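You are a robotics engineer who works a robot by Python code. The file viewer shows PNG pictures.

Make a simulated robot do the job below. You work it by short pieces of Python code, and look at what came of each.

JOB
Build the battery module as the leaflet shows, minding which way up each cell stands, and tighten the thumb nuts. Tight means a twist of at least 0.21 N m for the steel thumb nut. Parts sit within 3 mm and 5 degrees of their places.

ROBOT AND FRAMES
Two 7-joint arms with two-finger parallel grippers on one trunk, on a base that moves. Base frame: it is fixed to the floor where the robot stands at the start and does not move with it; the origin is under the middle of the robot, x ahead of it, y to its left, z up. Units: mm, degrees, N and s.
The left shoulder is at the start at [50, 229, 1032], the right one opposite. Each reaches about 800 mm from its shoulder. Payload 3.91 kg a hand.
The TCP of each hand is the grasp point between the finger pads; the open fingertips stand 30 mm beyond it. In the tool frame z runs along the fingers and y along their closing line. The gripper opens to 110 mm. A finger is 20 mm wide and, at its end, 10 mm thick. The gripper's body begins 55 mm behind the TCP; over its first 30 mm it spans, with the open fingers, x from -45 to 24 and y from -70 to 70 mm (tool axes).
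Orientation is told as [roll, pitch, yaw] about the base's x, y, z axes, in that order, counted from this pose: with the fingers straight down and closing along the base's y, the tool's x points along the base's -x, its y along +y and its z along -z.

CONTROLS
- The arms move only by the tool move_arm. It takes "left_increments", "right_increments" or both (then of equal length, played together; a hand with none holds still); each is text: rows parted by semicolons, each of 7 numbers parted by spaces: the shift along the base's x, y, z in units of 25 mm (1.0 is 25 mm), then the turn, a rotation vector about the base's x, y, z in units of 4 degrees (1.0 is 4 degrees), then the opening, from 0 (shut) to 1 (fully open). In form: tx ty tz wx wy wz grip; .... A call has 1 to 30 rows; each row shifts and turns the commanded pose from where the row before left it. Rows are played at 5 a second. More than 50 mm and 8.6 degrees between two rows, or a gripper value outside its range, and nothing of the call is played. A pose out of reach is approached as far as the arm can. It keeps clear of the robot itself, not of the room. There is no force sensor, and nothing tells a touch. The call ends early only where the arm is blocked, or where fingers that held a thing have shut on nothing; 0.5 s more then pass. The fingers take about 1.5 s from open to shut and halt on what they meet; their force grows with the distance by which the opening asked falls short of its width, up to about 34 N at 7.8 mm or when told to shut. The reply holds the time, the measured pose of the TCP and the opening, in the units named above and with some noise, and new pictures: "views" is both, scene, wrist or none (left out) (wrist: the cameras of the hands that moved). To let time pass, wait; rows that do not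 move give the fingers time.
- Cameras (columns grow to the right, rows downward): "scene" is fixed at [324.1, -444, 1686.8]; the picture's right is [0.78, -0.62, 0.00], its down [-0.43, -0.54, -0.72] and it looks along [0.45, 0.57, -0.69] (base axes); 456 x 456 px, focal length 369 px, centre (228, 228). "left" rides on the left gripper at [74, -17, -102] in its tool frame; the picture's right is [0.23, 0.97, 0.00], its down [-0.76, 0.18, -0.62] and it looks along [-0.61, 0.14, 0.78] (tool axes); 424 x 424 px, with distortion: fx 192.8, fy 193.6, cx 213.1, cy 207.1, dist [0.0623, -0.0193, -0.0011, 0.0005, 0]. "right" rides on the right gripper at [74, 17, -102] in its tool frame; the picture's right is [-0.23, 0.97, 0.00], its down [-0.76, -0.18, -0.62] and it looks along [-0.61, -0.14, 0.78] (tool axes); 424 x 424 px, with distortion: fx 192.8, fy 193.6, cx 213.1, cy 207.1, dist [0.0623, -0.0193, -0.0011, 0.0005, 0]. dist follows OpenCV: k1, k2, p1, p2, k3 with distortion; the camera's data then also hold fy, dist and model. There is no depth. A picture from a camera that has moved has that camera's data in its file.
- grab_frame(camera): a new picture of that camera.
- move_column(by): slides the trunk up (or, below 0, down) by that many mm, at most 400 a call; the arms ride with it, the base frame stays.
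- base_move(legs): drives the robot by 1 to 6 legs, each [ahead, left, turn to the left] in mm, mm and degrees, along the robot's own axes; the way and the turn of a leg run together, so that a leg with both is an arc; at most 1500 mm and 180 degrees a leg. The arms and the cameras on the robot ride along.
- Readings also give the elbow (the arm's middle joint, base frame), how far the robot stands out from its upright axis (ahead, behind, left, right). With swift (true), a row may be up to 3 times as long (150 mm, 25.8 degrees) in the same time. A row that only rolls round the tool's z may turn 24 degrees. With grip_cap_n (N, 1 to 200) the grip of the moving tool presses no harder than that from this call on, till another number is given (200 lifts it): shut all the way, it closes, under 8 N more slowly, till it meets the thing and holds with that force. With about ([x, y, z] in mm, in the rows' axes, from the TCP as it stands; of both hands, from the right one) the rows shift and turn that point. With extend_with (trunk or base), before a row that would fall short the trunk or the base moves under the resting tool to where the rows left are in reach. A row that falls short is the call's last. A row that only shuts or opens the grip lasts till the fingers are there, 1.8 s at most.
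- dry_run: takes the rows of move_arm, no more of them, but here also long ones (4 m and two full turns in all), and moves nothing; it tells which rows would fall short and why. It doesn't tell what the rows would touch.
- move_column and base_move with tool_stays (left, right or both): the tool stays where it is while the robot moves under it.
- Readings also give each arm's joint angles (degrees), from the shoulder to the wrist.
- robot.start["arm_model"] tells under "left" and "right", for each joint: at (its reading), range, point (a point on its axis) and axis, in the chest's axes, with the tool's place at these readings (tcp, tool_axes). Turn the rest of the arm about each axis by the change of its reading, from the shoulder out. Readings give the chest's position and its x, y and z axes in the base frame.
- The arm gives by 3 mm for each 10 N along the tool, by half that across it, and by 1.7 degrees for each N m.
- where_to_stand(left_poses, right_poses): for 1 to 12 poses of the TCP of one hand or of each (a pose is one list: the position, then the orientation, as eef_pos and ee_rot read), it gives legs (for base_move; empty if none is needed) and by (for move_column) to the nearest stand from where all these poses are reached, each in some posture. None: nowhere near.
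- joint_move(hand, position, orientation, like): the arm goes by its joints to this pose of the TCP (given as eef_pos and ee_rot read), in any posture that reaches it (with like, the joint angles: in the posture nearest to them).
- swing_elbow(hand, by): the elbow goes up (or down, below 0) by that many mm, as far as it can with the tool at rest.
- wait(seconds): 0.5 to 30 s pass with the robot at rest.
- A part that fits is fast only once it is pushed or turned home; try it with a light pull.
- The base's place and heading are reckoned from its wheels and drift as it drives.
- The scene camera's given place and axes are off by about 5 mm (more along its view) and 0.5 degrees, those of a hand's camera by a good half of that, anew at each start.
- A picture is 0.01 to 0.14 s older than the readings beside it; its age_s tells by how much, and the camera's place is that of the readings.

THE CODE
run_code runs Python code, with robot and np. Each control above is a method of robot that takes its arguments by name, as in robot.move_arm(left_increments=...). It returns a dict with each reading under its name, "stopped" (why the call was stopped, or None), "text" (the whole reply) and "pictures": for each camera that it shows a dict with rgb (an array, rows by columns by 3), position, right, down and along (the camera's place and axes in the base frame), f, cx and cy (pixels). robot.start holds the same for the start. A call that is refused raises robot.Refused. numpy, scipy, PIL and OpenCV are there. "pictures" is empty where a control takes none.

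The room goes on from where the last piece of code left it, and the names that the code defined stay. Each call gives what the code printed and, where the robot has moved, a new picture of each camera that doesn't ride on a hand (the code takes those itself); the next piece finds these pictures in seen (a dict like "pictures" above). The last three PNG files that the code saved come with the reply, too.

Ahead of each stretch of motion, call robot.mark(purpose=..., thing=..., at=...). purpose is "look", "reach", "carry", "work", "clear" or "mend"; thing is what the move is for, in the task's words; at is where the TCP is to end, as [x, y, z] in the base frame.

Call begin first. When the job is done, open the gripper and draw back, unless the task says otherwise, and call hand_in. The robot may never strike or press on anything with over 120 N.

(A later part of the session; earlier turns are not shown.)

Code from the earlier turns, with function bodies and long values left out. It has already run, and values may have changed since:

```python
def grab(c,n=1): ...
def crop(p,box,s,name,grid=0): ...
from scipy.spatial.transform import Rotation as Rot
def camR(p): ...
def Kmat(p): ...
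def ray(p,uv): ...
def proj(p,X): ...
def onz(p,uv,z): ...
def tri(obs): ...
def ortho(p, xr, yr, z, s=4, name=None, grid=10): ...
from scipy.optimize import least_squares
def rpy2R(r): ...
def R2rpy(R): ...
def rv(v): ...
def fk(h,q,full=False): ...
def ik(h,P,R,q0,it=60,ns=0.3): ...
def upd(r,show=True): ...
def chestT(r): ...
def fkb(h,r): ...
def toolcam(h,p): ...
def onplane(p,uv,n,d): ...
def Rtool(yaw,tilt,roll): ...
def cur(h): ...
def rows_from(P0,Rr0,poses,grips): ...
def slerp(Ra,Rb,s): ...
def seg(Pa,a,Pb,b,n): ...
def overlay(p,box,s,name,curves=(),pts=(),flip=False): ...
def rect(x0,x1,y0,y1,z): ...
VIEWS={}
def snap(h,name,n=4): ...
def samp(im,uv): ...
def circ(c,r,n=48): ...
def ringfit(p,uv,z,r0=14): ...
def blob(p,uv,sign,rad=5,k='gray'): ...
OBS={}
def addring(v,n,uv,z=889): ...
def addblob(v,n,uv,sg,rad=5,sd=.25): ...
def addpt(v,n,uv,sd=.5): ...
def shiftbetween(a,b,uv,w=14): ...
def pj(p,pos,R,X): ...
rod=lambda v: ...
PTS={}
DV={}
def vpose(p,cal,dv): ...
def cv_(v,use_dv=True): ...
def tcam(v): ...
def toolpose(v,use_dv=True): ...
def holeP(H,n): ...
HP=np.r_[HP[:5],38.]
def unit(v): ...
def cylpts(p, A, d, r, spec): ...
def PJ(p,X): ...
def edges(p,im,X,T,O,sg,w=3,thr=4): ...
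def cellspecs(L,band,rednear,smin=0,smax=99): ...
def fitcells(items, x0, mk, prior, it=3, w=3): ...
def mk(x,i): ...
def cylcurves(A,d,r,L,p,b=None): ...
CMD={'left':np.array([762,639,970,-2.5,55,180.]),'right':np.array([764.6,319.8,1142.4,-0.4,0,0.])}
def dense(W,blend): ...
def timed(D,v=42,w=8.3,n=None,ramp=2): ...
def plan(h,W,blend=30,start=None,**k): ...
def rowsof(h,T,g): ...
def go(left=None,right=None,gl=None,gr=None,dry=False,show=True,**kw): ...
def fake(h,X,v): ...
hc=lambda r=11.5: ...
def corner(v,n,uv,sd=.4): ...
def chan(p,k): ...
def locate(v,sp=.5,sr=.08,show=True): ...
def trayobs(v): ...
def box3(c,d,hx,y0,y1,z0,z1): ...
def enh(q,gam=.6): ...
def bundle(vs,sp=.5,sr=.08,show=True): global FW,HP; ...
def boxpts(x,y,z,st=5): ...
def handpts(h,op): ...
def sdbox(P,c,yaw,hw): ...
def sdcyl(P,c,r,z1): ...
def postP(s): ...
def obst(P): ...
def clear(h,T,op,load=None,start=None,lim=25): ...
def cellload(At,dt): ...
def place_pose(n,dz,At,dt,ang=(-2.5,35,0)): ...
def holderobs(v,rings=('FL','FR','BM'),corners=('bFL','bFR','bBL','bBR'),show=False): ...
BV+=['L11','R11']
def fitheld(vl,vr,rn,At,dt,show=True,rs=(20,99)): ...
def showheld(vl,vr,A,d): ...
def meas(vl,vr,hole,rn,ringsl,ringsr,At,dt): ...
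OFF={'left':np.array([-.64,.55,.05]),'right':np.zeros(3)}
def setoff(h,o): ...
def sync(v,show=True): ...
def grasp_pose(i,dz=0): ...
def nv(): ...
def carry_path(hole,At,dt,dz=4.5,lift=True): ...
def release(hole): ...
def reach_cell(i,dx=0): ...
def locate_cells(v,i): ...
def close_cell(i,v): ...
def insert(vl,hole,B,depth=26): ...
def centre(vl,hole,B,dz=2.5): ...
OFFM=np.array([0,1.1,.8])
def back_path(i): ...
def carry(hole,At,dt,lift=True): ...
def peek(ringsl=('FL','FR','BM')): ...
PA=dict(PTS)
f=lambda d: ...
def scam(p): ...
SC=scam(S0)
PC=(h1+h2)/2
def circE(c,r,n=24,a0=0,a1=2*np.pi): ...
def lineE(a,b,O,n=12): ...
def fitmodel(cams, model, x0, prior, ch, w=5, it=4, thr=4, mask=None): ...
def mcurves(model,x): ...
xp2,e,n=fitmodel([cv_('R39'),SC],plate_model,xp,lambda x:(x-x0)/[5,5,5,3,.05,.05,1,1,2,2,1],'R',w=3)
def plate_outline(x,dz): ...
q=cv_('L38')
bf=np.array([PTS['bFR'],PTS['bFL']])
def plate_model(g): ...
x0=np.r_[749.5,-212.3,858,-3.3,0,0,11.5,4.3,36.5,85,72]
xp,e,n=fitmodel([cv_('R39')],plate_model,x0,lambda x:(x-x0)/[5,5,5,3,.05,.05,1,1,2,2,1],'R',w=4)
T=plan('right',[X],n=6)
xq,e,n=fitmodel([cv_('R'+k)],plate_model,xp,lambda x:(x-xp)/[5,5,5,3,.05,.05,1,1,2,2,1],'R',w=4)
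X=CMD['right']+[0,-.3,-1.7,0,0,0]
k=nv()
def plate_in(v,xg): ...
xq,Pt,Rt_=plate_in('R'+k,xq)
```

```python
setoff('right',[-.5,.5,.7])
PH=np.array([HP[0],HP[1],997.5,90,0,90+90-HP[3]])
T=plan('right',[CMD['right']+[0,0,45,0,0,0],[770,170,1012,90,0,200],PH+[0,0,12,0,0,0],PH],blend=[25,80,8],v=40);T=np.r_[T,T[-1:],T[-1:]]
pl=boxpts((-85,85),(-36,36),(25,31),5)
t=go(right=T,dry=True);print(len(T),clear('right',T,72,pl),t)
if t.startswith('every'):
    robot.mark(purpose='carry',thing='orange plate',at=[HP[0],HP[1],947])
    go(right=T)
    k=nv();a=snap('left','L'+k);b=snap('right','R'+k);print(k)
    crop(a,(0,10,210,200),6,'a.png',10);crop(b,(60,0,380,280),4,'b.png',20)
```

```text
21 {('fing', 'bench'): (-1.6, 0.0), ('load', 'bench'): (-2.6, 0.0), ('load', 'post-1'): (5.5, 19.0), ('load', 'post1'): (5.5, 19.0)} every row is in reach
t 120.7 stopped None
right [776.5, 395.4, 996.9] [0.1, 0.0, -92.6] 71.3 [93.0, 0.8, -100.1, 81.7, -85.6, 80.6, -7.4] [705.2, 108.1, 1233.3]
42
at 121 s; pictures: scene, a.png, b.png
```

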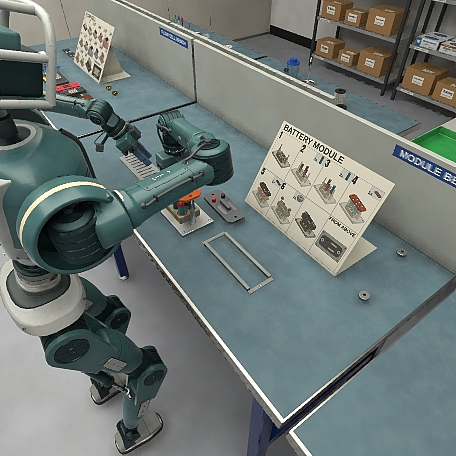

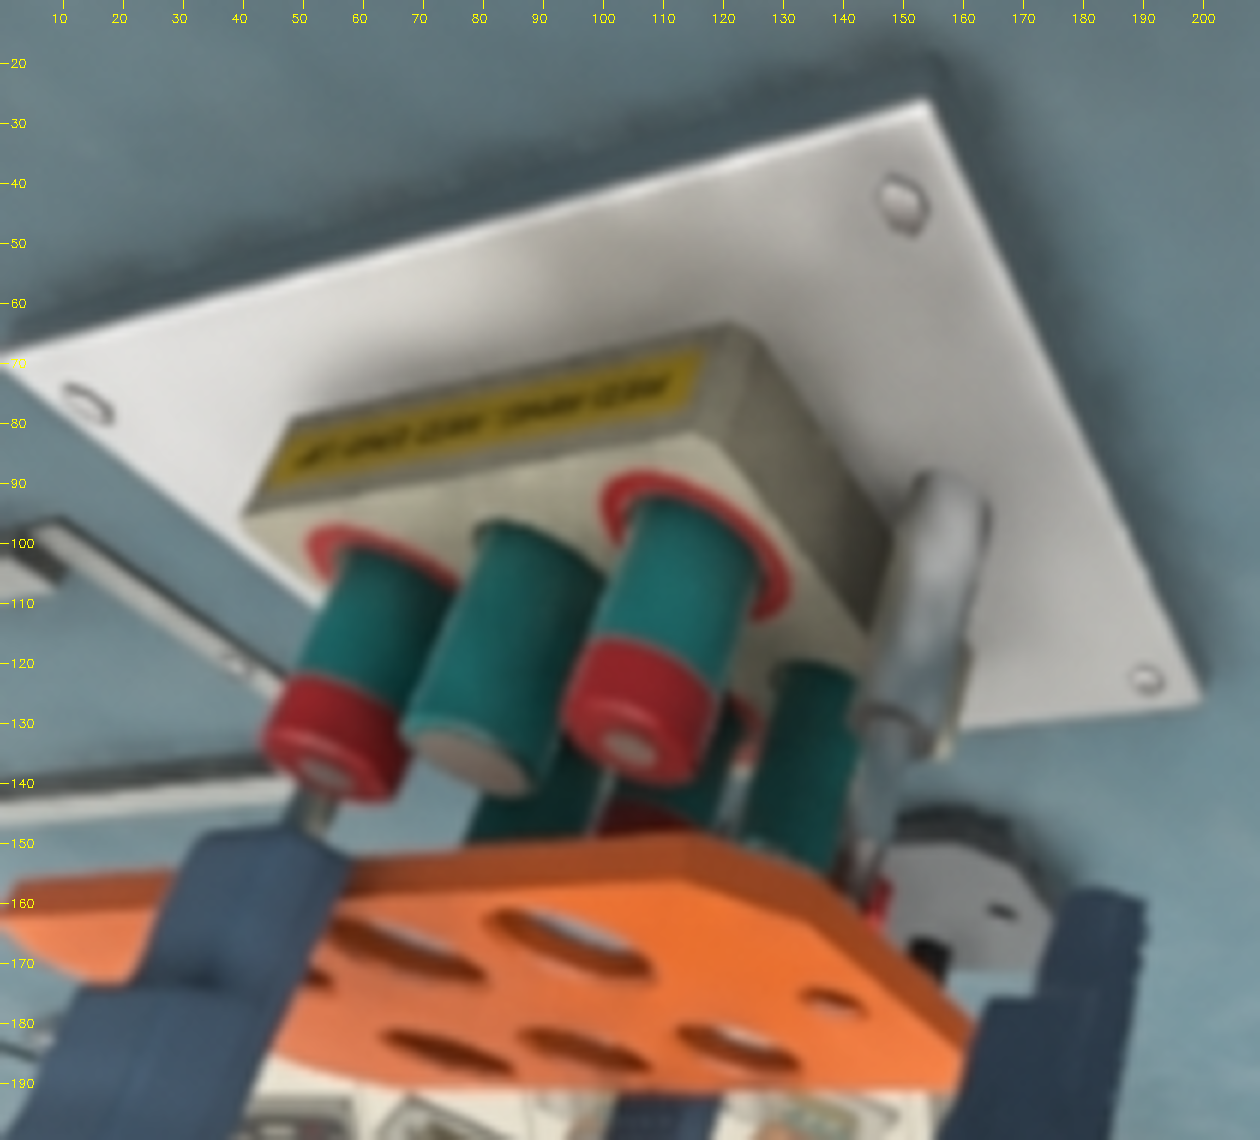

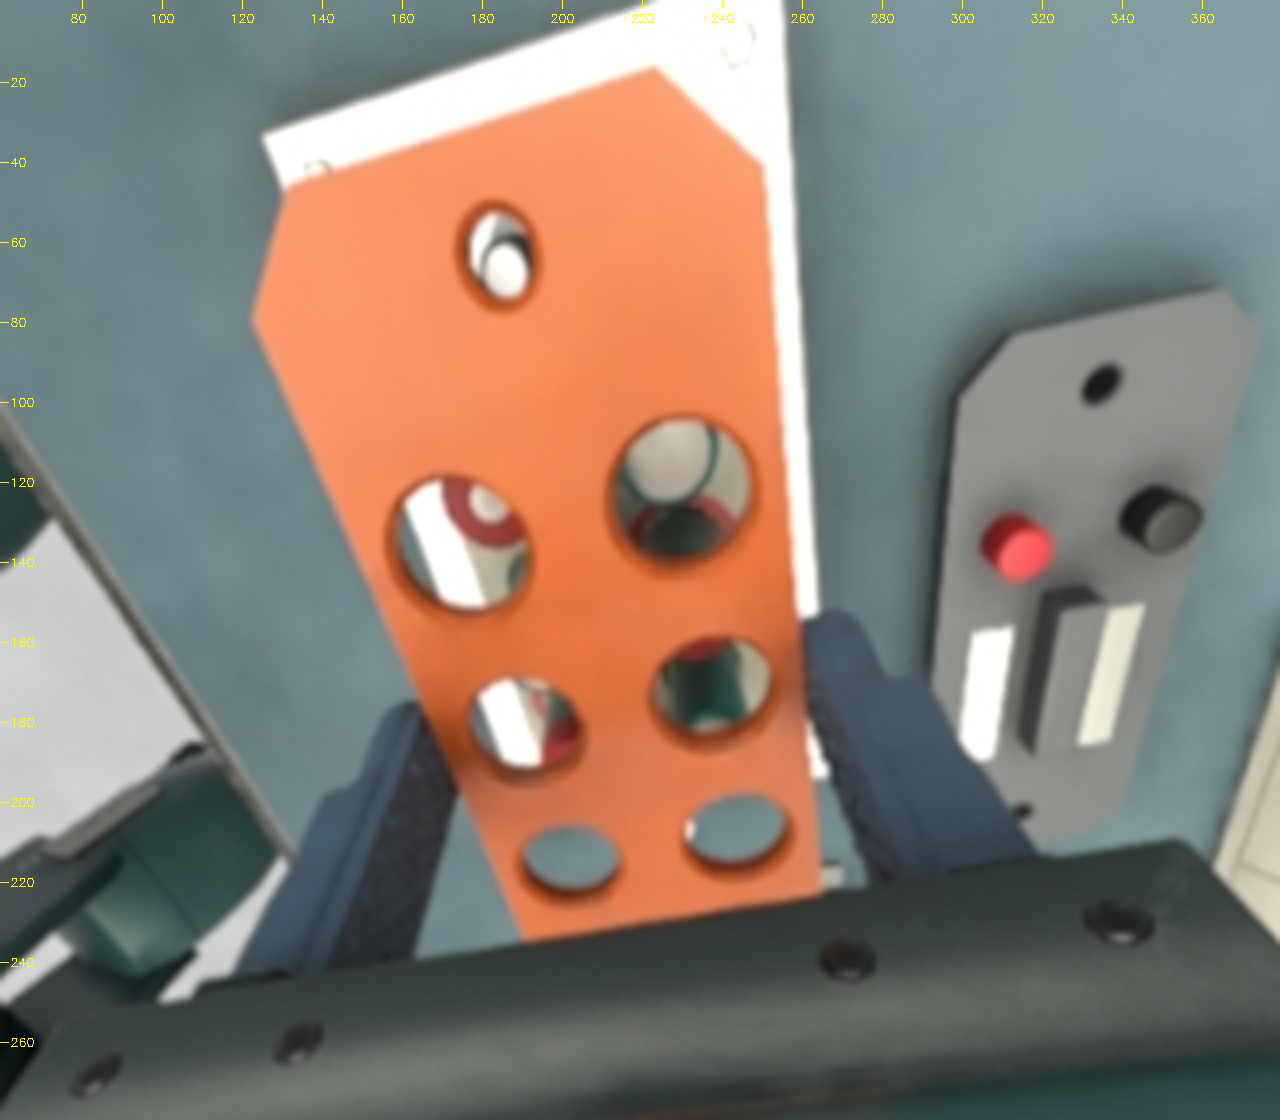

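```python
def discfit(p,X,r,sg,ch='gray',w=3,thr=5,a0=0,a1=2*np.pi):
    x=np.r_[X[:2],r]
    for it in range(3):
        E=circE(np.r_[x[:2],X[2]],x[2],28,a0,a1);m,n,ok=edges(p,chan(p,ch),*E,sg,w=w if it==0 else 1.5,thr=thr)
        s=least_squares(lambda y:np.r_[((PJ(p,circE(np.r_[y[:2],X[2]],y[2],28,a0,a1)[0])-m)*n).sum(1)[ok]/.3,(y[2]-r)/.3],x,loss='cauchy');x=s.x
    return np.r_[x[:2],X[2]],x[2],int(ok.sum()),round(np.median(np.abs(s.fun))*.3,2)
def topobs(v,upost):
    q=cv_(v)
    o=discfit(q,onz(q,upost,961),2.9,-1,'teal' if 0 else 'gray');print('post',o);addpt(v,'postL',proj(q,o[0]),.3)
    for n in('bFL','bBR'): corner(v,n,proj(q,PTS[n]))
    addblob(v,'lidL',proj(q,PTS['lidL']),-1,9)
    return o
o=topobs('R42',(185.5,66.5));addblob('R42','lidR',(315,202),-1,3,.6)
for n in('bFL','bBL','tBR'): corner('L39',n,proj(cv_('L39'),PTS[n]))
addblob('L39','lidL',(166.5,161.5),-1,4);addblob('L39','lidR',(103.3,162.5),-1,3.5)
for v in('L11',): pass
BV+=['R42','L39','L23'];bundle(BV,show=2)
xg=np.r_[HP[:2],972,HP[3]+90,0,0,xq[6:]]
def plate_off(v,xg):
    x,Pt,Rt_=plate_in(v,xg);R=rod([x[4],x[5],0])@rod([0,0,x[3]])
    for s,n in((1,'postL'),(-1,'postR')):
        hpos=x[:3]+R@[s*x[10],0,0];print(n,'hole-post',hpos-PTS[n],'vs holder model',hpos-postP(s))
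    return x
POSTY=72.
xw=plate_off('R42',xg)
overlay(cv_('R42'),(160,35,215,90),16,'a.png',mcurves(plate_model,xw)+[(circ(PTS['postL'],o[1]),1),(circ(PTS['postL'],4),2)])
```

```text
post (array([781.59, 465.64, 961.  ]), np.float64(2.949670027185463), 28, np.float64(0.13))
L2 [-0.11  0.03  0.26 -0.03  0.   -0.01] rms 0.12 {}
L3 [ 0.04 -0.25 -0.01 -0.04  0.01  0.02] rms 0.31 {}
L4 [ 0.06  0.06 -0.38  0.    0.04  0.03] rms 0.20 {}
R2 [-0.37 -0.09 -0.3  -0.03  0.06  0.03] rms 0.09 {}
R3 [ 0.26  0.43  0.05  0.07 -0.06 -0.02] rms 0.18 {}
L5 [ 0.15 -0.23 -0.28  0.05  0.03 -0.01] rms 0.12 {}
L6 [ 0.34  0.21 -0.05  0.02 -0.01  0.01] rms 0.11 {}
L8 [ 0.23 -0.43  0.34 -0.04 -0.02 -0.01] rms 0.06 {}
L11 [-0.09 -0.15 -0.21 -0.01  0.03  0.01] rms 0.18 {}
R11 [-0.05 -0.26  0.34  0.01 -0.03  0.02] rms 0.21 {}
R42 [-0.5   0.28  0.88 -0.01  0.02 -0.08] rms 0.28 {}
L39 [-0.13  0.38 -0.25  0.05  0.03  0.08] rms 0.20 {}
L23 [ 0.12  0.03 -0.19 -0.01  0.   -0.  ] rms 0.09 {}
cal {'left': array([ 1.36,  1.21, -0.5 , -0.13, -0.07,  0.05]), 'right': array([ 0.49,  3.53, -5.6 ,  0.17, -0.32, -0.18])} 
HP [777.58 394.61 889.57  -2.58  35.95  37.86] [0.3  0.25 0.41 0.13 0.09 0.15] FW [ 9.53 55.57 29.67] cost 39.9537393161118 165
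{'sR': [795.4, 575.7, 858.4], 'sL': [807.4, 831.9, 858.4], 'lidL': [911.0, 397.1, 867.1], 'bFL': [723.5, 501.6, 862.0], 'bBL': [841.2, 496.2, 862.0], 'postL': [781.0, 466.2, 961.4], 'shL': [781.1, 466.3, 917.0], 'redtop': [888.9, 362.3, 880.7], 'tFR': [750.5, 571.0, 856.7], 'tBR': [840.3, 567.3, 856.8], 'hBL': [817.5, 448.0, 888.1], 'hanFL': [899.2, 343.2, 881.8], 'tBL': [852.9, 836.8, 856.8], 'lidR': [897.3, 253.8, 867.1], 'railL': [789.8, 230.4, 857.5], 'bFR': [714.3, 293.1, 862.0], 'bBR': [831.4, 288.4, 862.0], 'postR': [774.1, 322.5, 961.4], 'shR': [774.2, 322.8, 917.5]}
plate [778.76 397.87 974.64  86.83   0.52   0.18  11.44   4.2   35.81  82.04  68.57] 0.268 200 in tool [ 2.05  0.36 21.58] tool [778.24 395.89 996.23]
postL hole-post [ 1.59  0.15 13.89] vs holder model [ 1.72 -0.21 14.26]
postR hole-post [ 0.89  6.96 12.65] vs holder model [ 0.62  6.73 13.03]
at 121 s; pictures: a.png
```

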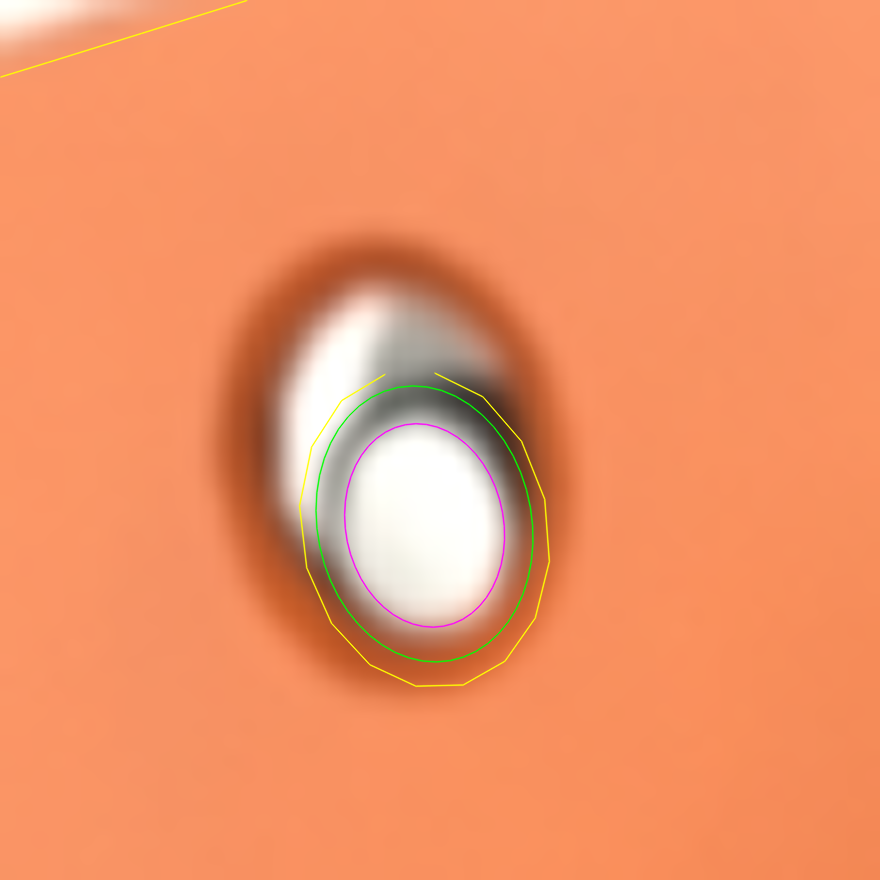

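```python
xq,Pt,Rt_=plate_in('R41',xq+[0,0,.6,0,0,0,0,0,0,0,0])
def postP(s): return np.r_[HP[:2],PTS['postL'][2]]+rod([0,0,HP[3]])@[0,s*POSTY,0]
def held_x(v,Pt,Rt_,g):
    P,R=toolpose(v);Rw=R@Rt_;yaw=np.degrees(np.arctan2(Rw[1,0],Rw[0,0]));w=np.degrees(Rot.from_matrix(Rw@rod([0,0,-yaw])).as_rotvec())
    return np.r_[P+R@Pt,yaw,w[:2],g]
def hole_off(x,ph=72.):
    R=rod([x[4],x[5],0])@rod([0,0,x[3]]);o=[]
    for s,n in((1,'postL'),(-1,'postR')):
        hp=min([x[:3]+R@[t*ph,0,0] for t in(1,-1)],key=lambda a:np.linalg.norm(a-PTS[n]));o.append(hp-(PTS[n] if s==1 else (PTS[n]+postP(-1))/2))
    print('x',x[:6],'hole-post L',o[0],'R',o[1]);return np.array(o)
xw=held_x('R42',Pt,Rt_,xq[6:]);E=hole_off(xw)
overlay(cv_('R42'),(110,0,280,240),5,'a.png',mcurves(plate_model,xw)+[(circ(PTS['postL'],4),2)])
for n in('bFL','bBL','tBR'): corner('L42',n,proj(cv_('L42'),PTS[n]))
locate('L42');overlay(cv_('L42'),(0,110,200,200),7,'b.png',[plate_outline(xw,0),(plate_outline(xw,-6),2)],flip=True)
```

```text
plate [ 748.87 -213.19  858.76   -3.36    0.24    0.13   11.33    4.38   36.47   85.17   71.96] 0.088 232 in tool [ 0.37 -0.12 24.44] tool [ 748.52 -213.3   883.2 ]
x [778.2  396.2  971.79  87.06  -0.22   0.08] hole-post L [ 0.92  1.93 10.14] R [ 0.31  1.73 10.69]
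locate L42 [-0.23  0.45 -0.15  0.04  0.03  0.04] {'bFL': [-0.1, -0.1], 'bBL': [0.3, 0.1], 'tBR': [0.2, -0.1]}
at 121 s; pictures: a.png, b.png
```

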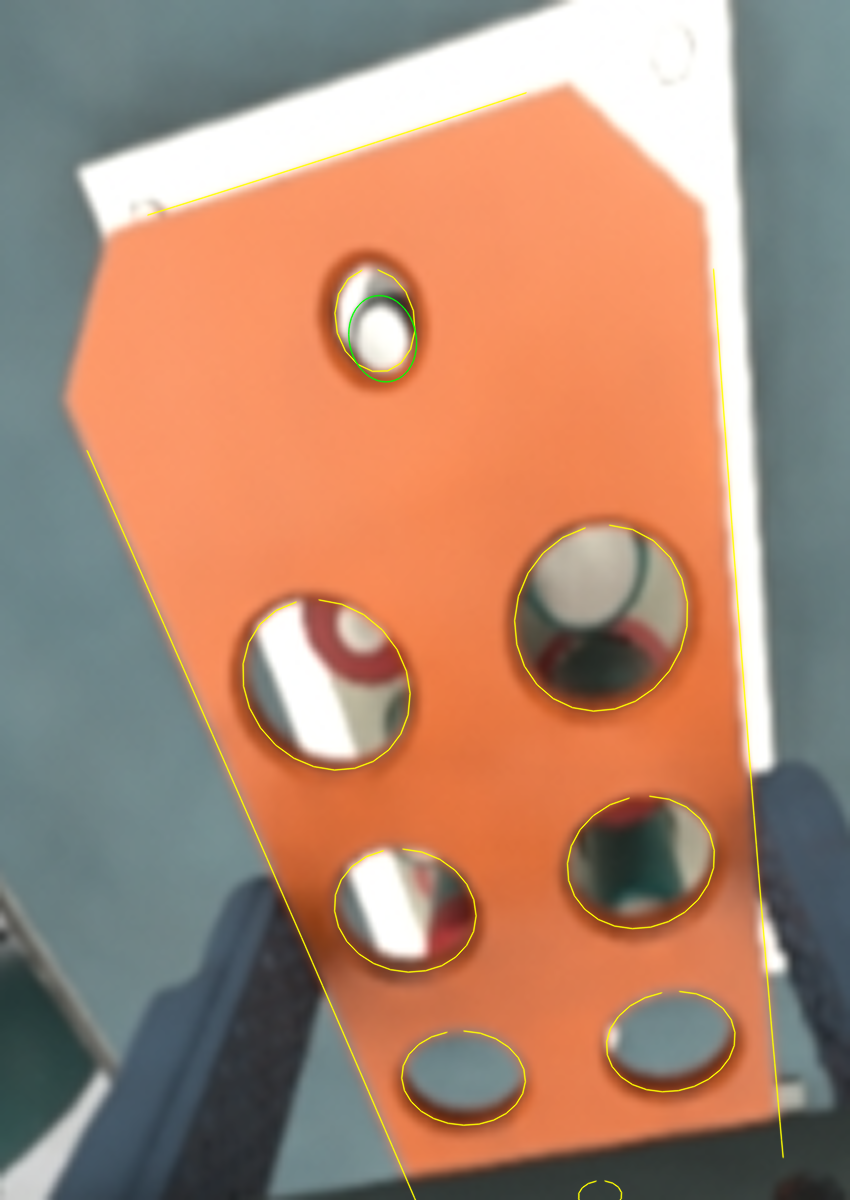

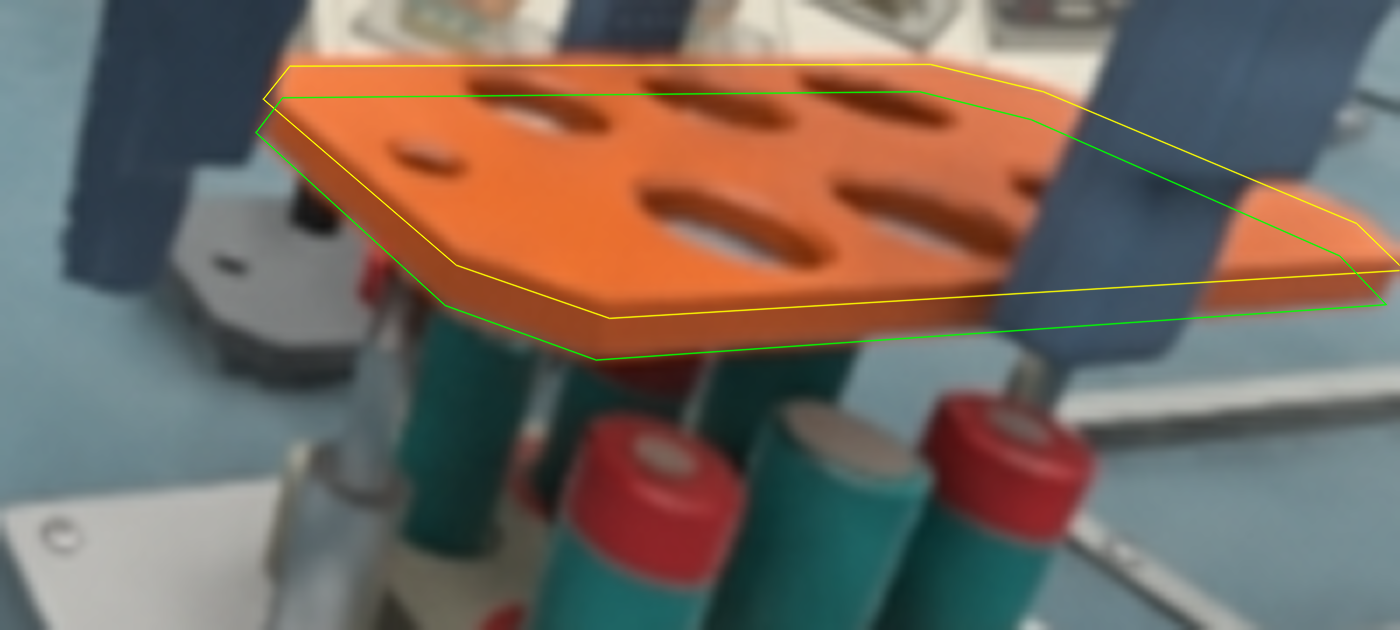

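```python
def align(h,v,E,dz,w=.15):
    sync(v);dyaw=np.degrees((E[0,0]-E[1,0])/144);m=(2*E[0]+E[1])/3
    X=CMD[h]+[-E[:,0].mean(),-m[1],dz,0,0,-dyaw];print('dyaw',dyaw)
    setoff(h,OFF[h]+(OFFMs[h]-OFF[h])*[w,w,.4]);return X
OFFMs={'left':OFFM,'right':np.array([-.3,.8,.3])}
X=align('right','R42',E,-1.2)
go(right=[(X+CMD['right'])/2,X])
def plate_meas():
    k=nv();v='R'+k;snap('right',v);topobs(v,proj(cv_(v),PTS['postL']));locate(v)
    xw=held_x(v,Pt,Rt_,xq[6:]);E=hole_off(xw)
    overlay(cv_(v),(160,35,215,90),12,'a.png',mcurves(plate_model,xw)+[(circ(PTS['postL'],2.95),1)])
    snap('left','L'+k);DV['L'+k]=DV['L42'];overlay(cv_('L'+k),(0,90,200,200),6,'b.png',[plate_outline(xw,0)],flip=True)
    return v,E
v,E=plate_meas()
```

```text
sync R42 OFF [ 0.07  1.83 -0.57] [-0.16 -0.15 -0.18]
dyaw 0.24266126727194268
t 121.5 stopped None
right [778.3, 392.5, 995.3] [0.1, -0.1, -92.2] 71.3 [93.0, 1.3, -100.2, 82.4, -85.7, 80.5, -7.8] [704.0, 105.5, 1233.5]
post (array([782.05, 465.34, 961.  ]), np.float64(2.994429489142325), 28, np.float64(0.07))
locate R43 [-0.93  0.65 -0.18  0.06  0.04 -0.05] {'postL': [-0.2, 0.0], 'bFL': [0.3, -0.3], 'bBR': [-0.0, -0.0], 'lidL': [-0.1, 0.0]}
x [777.61 393.53 971.9   87.65  -0.24   0.21] hole-post L [-0.41 -0.71 10.23] R [ 0.45 -0.98 10.84]
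at 122 s; pictures: scene, a.png, b.png
```

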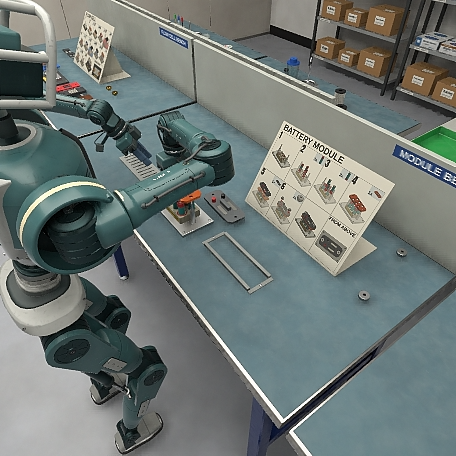

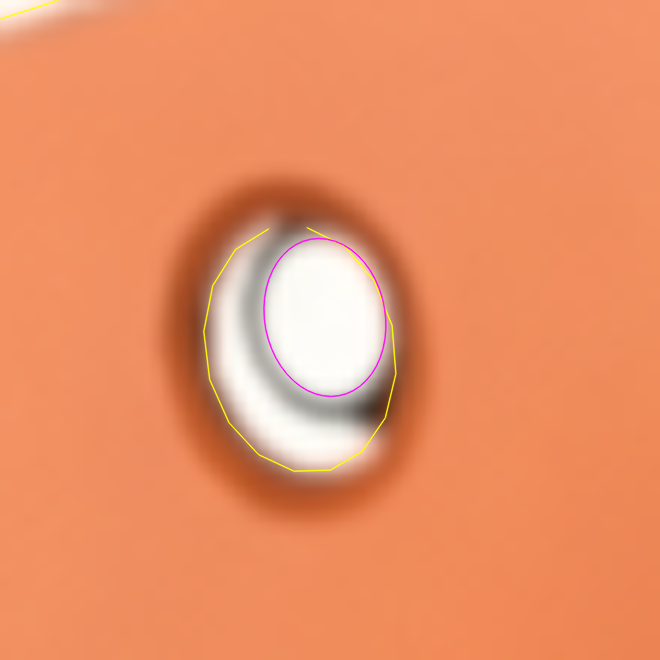

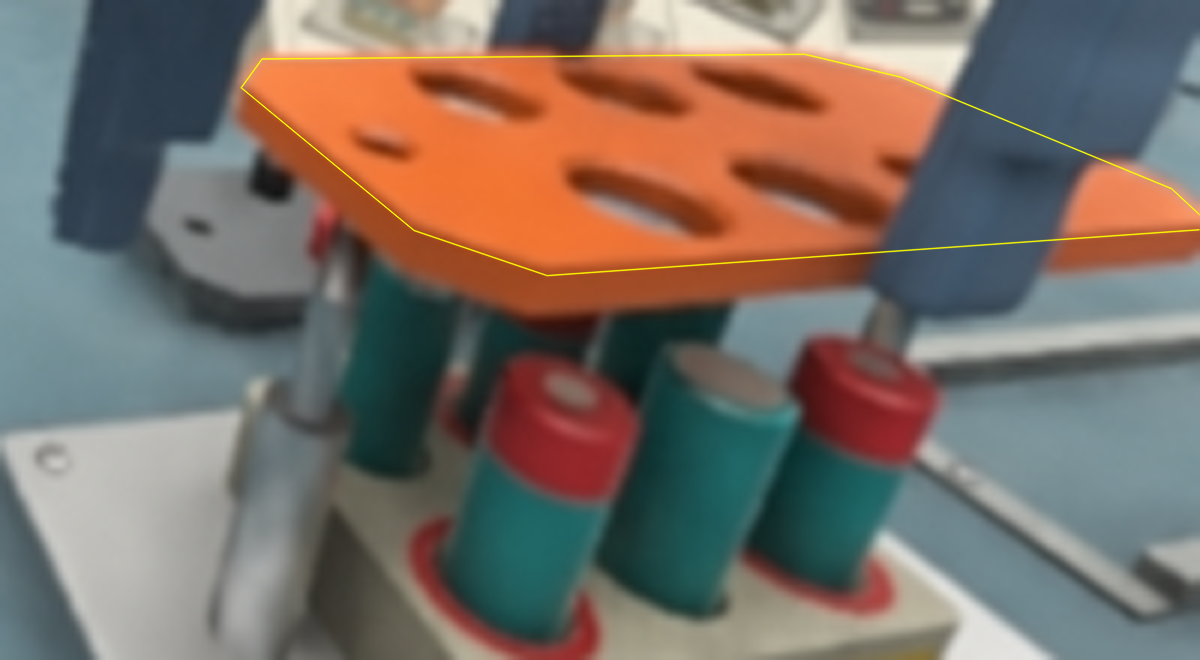

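```python
E2=E.copy();E2[:,0]=E[:,0].mean()+(E[:,0]-E[:,0].mean())*.6
X=align('right',v,E2,0)
go(right=[X+[0,0,-z,0,0,0] for z in(.8,2.5,4.5,7,10,14,16)])
v,E=plate_meas()
```

```text
sync R43 OFF [0.1  0.87 1.09] [-0.18 -0.01  0.16]
dyaw -0.2037091545462209
t 123.2 stopped None
right [777.0, 393.9, 980.3] [0.1, -0.1, -92.2] 71.3 [91.4, 0.9, -101.3, 81.9, -87.0, 79.1, -7.7] [707.0, 106.0, 1227.0]
post (array([781.85, 465.63, 961.  ]), np.float64(3.23838047580338), 28, np.float64(0.08))
locate R44 [-0.74  0.48  0.41 -0.01  0.03 -0.13] {'postL': [-0.1, -0.1], 'bFL': [-0.0, -0.4], 'bBR': [0.5, 0.1], 'lidL': [-0.1, 0.3]}
x [777.21 394.27 954.7   87.62  -0.24   0.23] hole-post L [-0.76  0.03 -6.98] R [ 0.02 -0.24 -6.37]
at 123 s; pictures: scene, a.png, b.png
```

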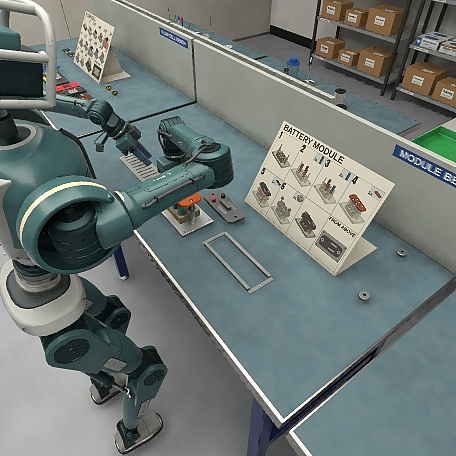

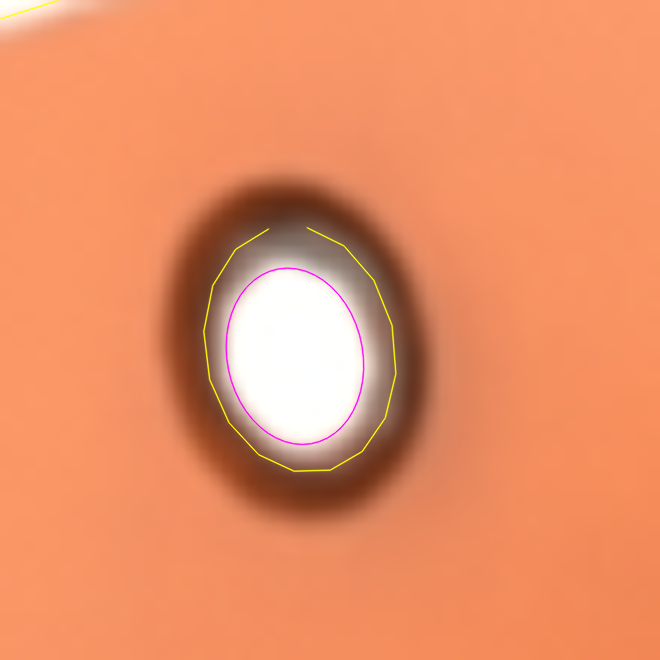

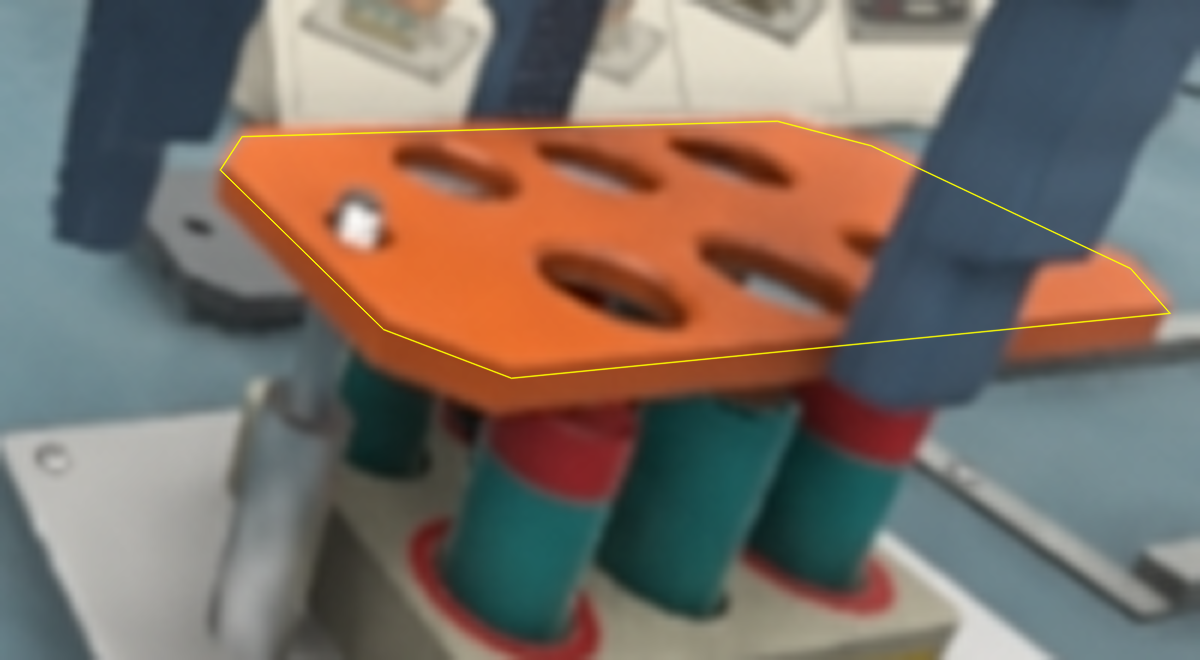

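```python
sync(v);X=CMD['right']+[.3,0,0,0,0,.1];setoff('right',OFF['right']+(OFFMs['right']-OFF['right'])*[.2,.2,.6])
go(right=[X+[0,0,-z,0,0,0] for z in(3,8,12,14.5,17,20,24,27.5,30,30.7)])
v,E=plate_meas()
crop(VIEWS[v],(100,0,300,260),4,'c.png',20)
```

```text
sync R44 OFF [-0.33  0.8  -0.43] [-0.18  0.01  0.33]
t 125.3 stopped None
right [776.9, 392.0, 947.8] [0.1, -0.2, -92.6] 71.3 [88.5, 0.3, -103.5, 80.5, -89.3, 76.5, -7.4] [704.1, 110.8, 1210.3]
post (array([781.4, 465.8, 961. ]), np.float64(3.1111521335792047), 28, np.float64(0.05))
locate R45 [-0.43  0.3  -0.04 -0.    0.04 -0.13] {'postL': [-0.0, -0.1], 'bFL': [-0.0, -0.4], 'bBR': [1.8, -0.2], 'lidL': [-0.2, 0.4]}
x [777.5  394.31 924.34  87.16  -0.16   0.2 ] hole-post L [  0.1    0.05 -37.24] R [ -0.26  -0.16 -36.82]
at 125 s; pictures: scene, a.png, b.png, c.png
```

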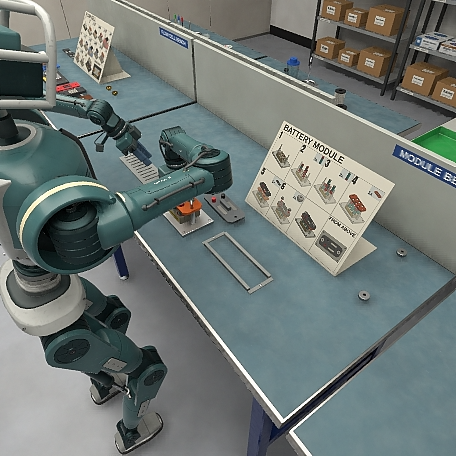

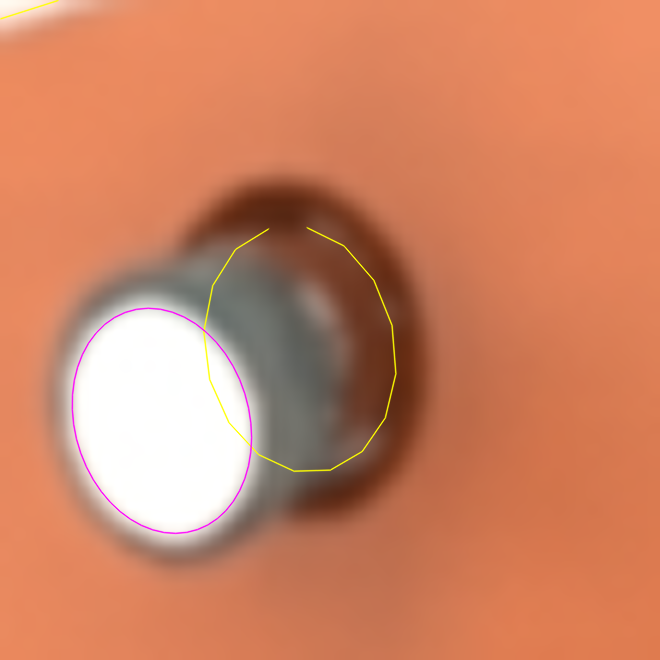

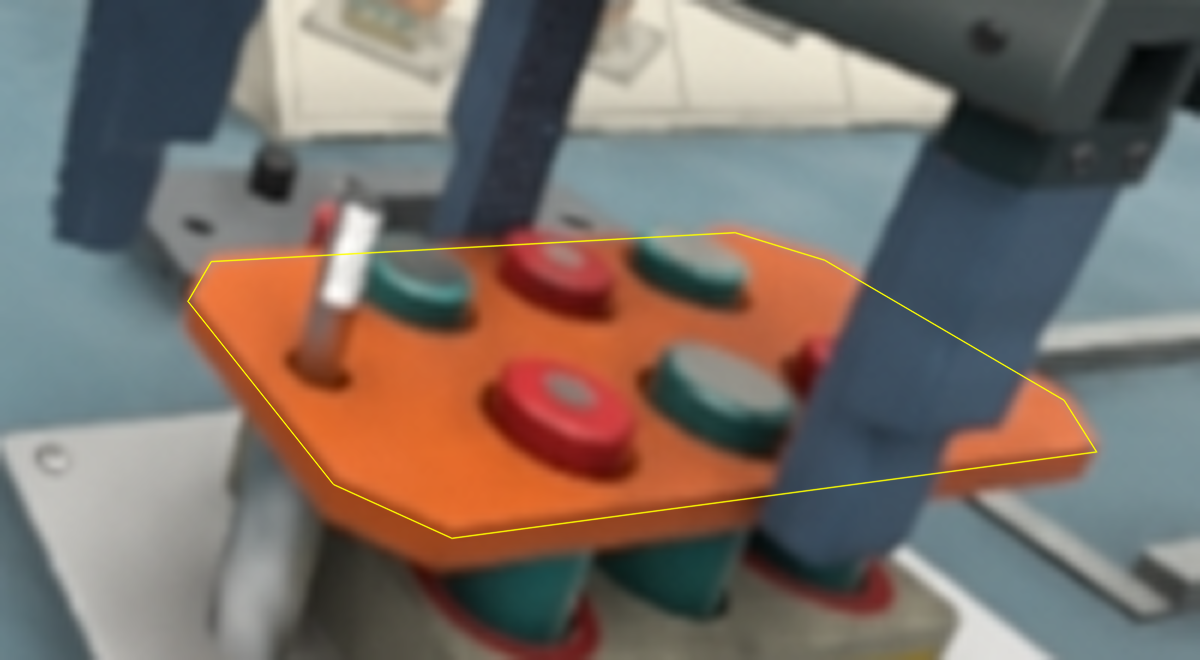

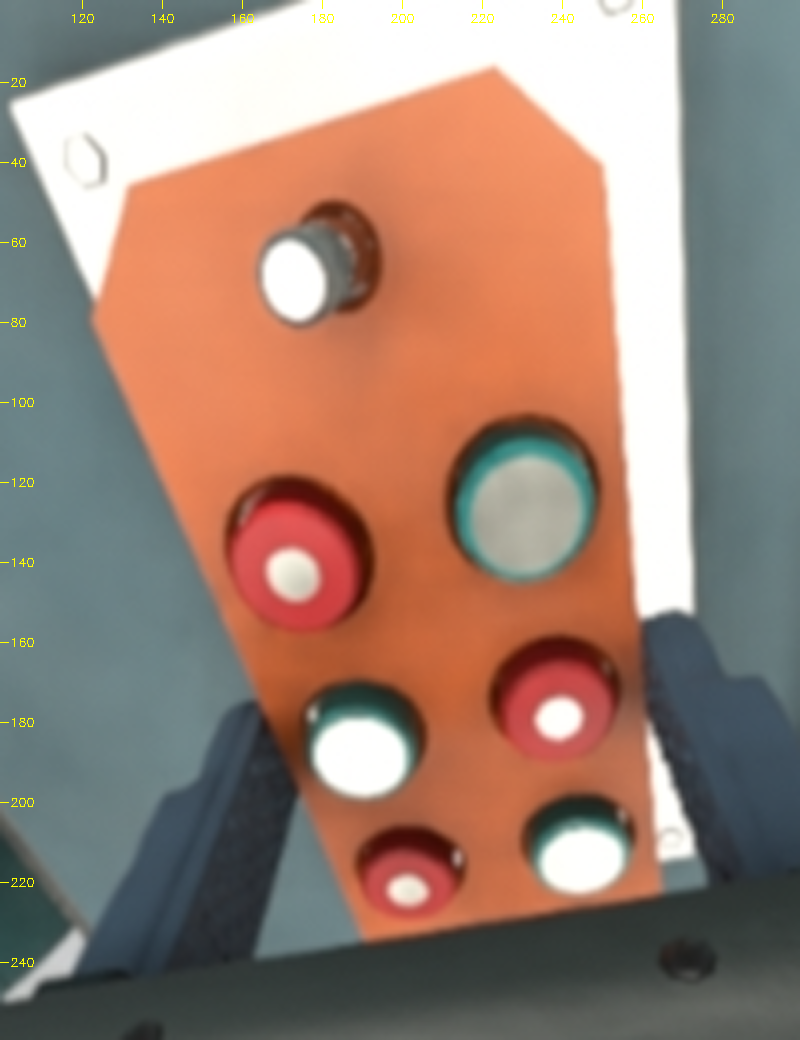

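```python
robot.mark(purpose='clear',thing='orange plate',at=(CMD['right'][:3]+[0,0,40]).tolist())
go(right=[CMD['right']],gr=80)
k=nv();snap('left','L'+k);DV['L'+k]=DV['L42'];overlay(cv_('L'+k),(0,90,200,200),6,'b.png',[plate_outline(held_x('R45',Pt,Rt_,xq[6:]),0)],flip=True)
LC=(PTS['lidL']+PTS['lidR'])/2;dl=PTS['lidL']-PTS['lidR'];lyaw=np.degrees(np.arctan2(dl[1],dl[0]));print(LC,lyaw)
setoff('right',OFFMs['right'])
X=np.r_[LC[:2]-unit(dl)[:2]*2,922,90,0,270-lyaw]
T=plan('right',[CMD['right']+[0,0,42,0,0,0],np.r_[X[:2]-[15,-8],985,X[3:]],X],blend=[14,40],v=32);T=np.r_[T,T[-1:]]
EXTRA=[('plate',lambda P:sdbox(P,np.r_[HP[:2],921],HP[3],[36.3,85,4]))]
t=go(right=T,dry=True);print(len(T),clear('right',T,80),t);print(T[:5,:3])
if t.startswith('every'):
    robot.mark(purpose='reach',thing='lid',at=[X[0],X[1],900])
    go(right=T,gr=[80]*4+[30])
    k=nv();b=snap('right','R'+k);print(k);crop(b,(0,0,424,280),3,'a.png',20)
```

```text
t 125.9 stopped None
right [776.9, 392.1, 947.8] [0.1, -0.2, -92.6] 80.4 [88.5, 0.3, -103.5, 80.5, -89.4, 76.5, -7.4] [704.1, 110.8, 1210.3]
[904.12 325.46 867.09] 84.5410137500078
10 {('fing', 'FL'): (23.3, 0.0), ('fing', 'BM'): (10.7, 1.0), ('fing', 'FR'): (22.4, 1.0), ('fing', 'BL'): (23.5, 0.0), ('fing', 'BR'): (22.5, 1.0), ('fing', 'FM'): (10.5, 1.0), ('fing', 'plate'): (3.6, 0.0)} every row is in reach
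[[777.65 393.96 959.23]
 [777.87 393.84 980.2 ]
 [800.75 380.99 989.54]
 [828.17 365.59 988.13]
 [855.6  350.18 986.68]]
t 128.1 stopped None
right [905.6, 322.9, 921.0] [0.0, -0.2, -95.5] 29.7 [83.3, -0.1, -102.3, 49.8, -87.3, 76.4, -34.5] [704.2, 114.3, 1184.2]
47
at 128 s; pictures: scene, b.png, a.png
```

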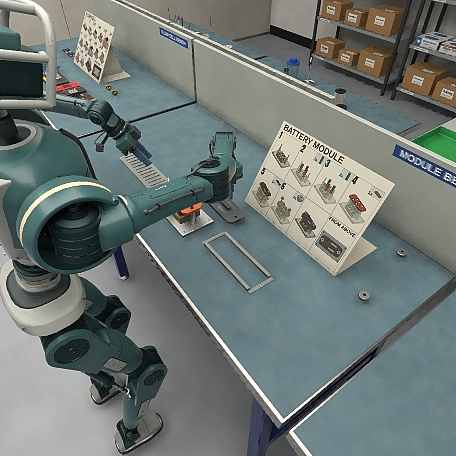

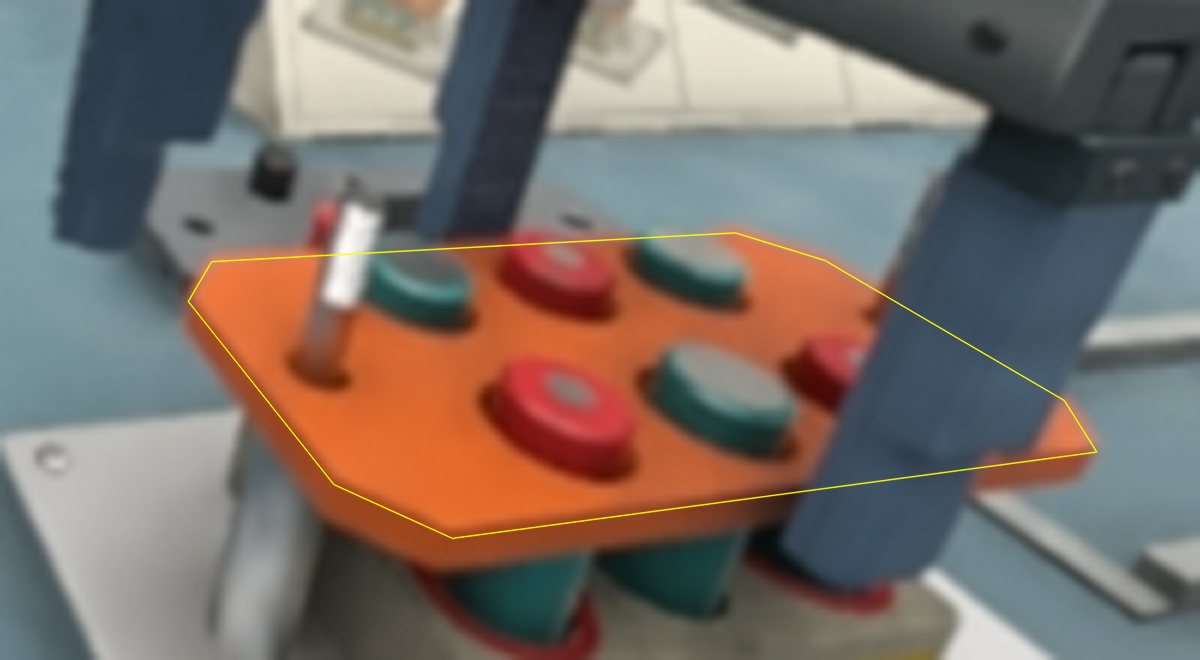

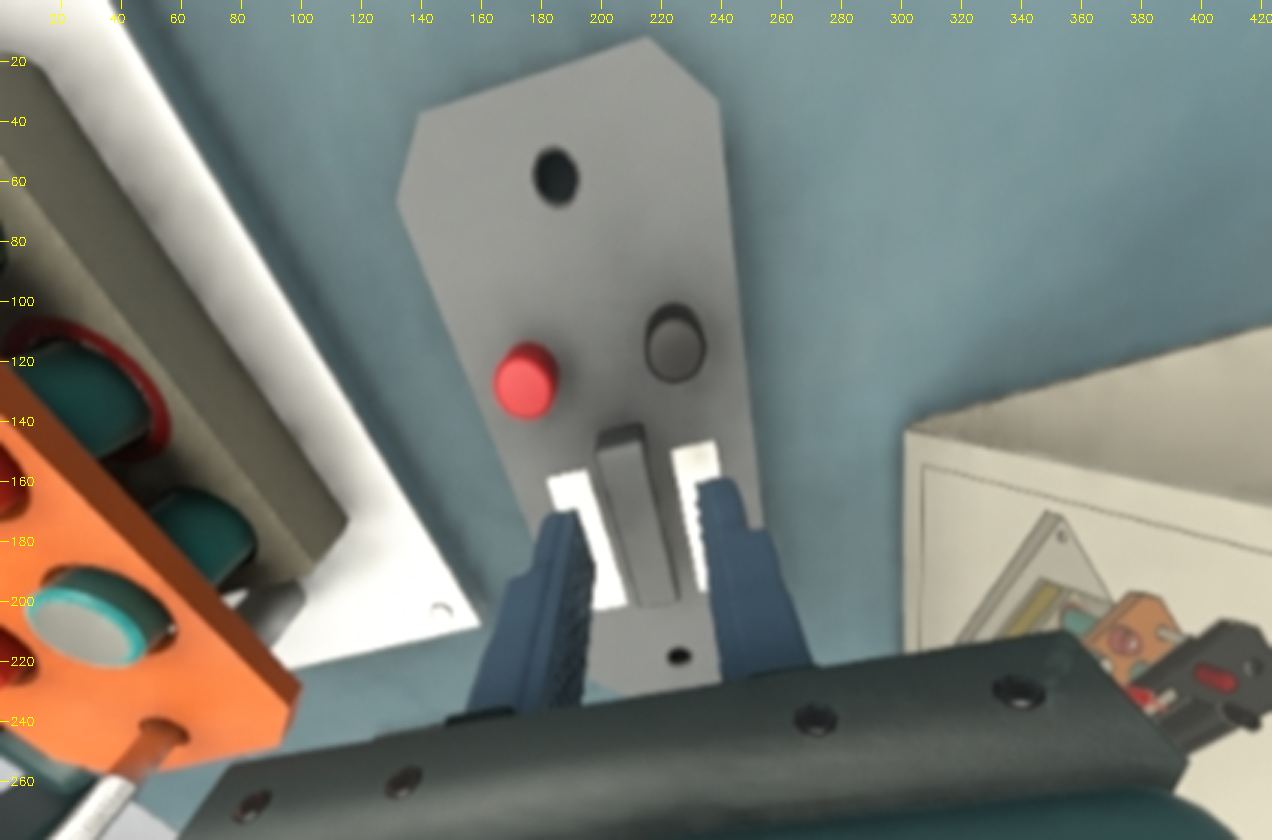

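```python
def lidobs(v,right=True):
    q=cv_(v)
    o=discfit(q,PTS['lidL'],4.5,1,w=5);print(o);addpt(v,'lidL',proj(q,o[0]),.25)
    if right: addblob(v,'lidR',proj(q,PTS['lidR']),-1,6)
    o=discfit(q,PTS['redtop'],7,-1,'red',w=4);print(o);addpt(v,'redtop',proj(q,o[0]),.5)
lidobs('R47');corner('R47','bBR',(160,208));locate('R47');sync('R47')
q=cv_('R47');print('handle',onz(q,[(199,149.5),(215,146.7),(213.3,201.7),(226,200)],881.5))
setoff('right',OFF['right']+(OFFMs['right']-OFF['right'])*.5)
X=np.r_[LC[:2]-unit(dl)[:2]*1,900.2,90,0,270-lyaw]
T=plan('right',[X],n=4);go(right=np.r_[T,T[-1:],T[-1:]],gr=[28]*5+[0])
k=nv();v='R'+k;b=snap('right',v);crop(b,(60,0,380,260),4,'a.png',20);print(k)
```

```text
(array([911.39, 396.34, 867.09]), np.float64(4.802889205385428), 28, np.float64(0.11))
(array([889.13, 362.29, 880.71]), np.float64(7.415606549398272), 27, np.float64(0.11))
locate R47 [-0.3   0.54  0.27  0.03  0.02 -0.03] {'lidL': [-0.1, -0.2], 'lidR': [-0.1, 0.2], 'redtop': [0.7, 0.7], 'bBR': [-0.2, -0.5]}
sync R47 OFF [ 2.25  0.31 -0.74] [-0.19  0.11 -0.05]
handle [[900.69 342.99 881.5 ]
 [913.36 341.09 881.5 ]
 [895.   290.89 881.5 ]
 [907.1  288.98 881.5 ]]
t 129.9 stopped None
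right [902.0, 323.4, 900.7] [0.1, -0.2, -95.6] 13.4 [81.3, -0.7, -103.2, 49.1, -88.4, 74.5, -34.2] [701.4, 114.0, 1171.8]
48
at 130 s; pictures: scene, a.png
```

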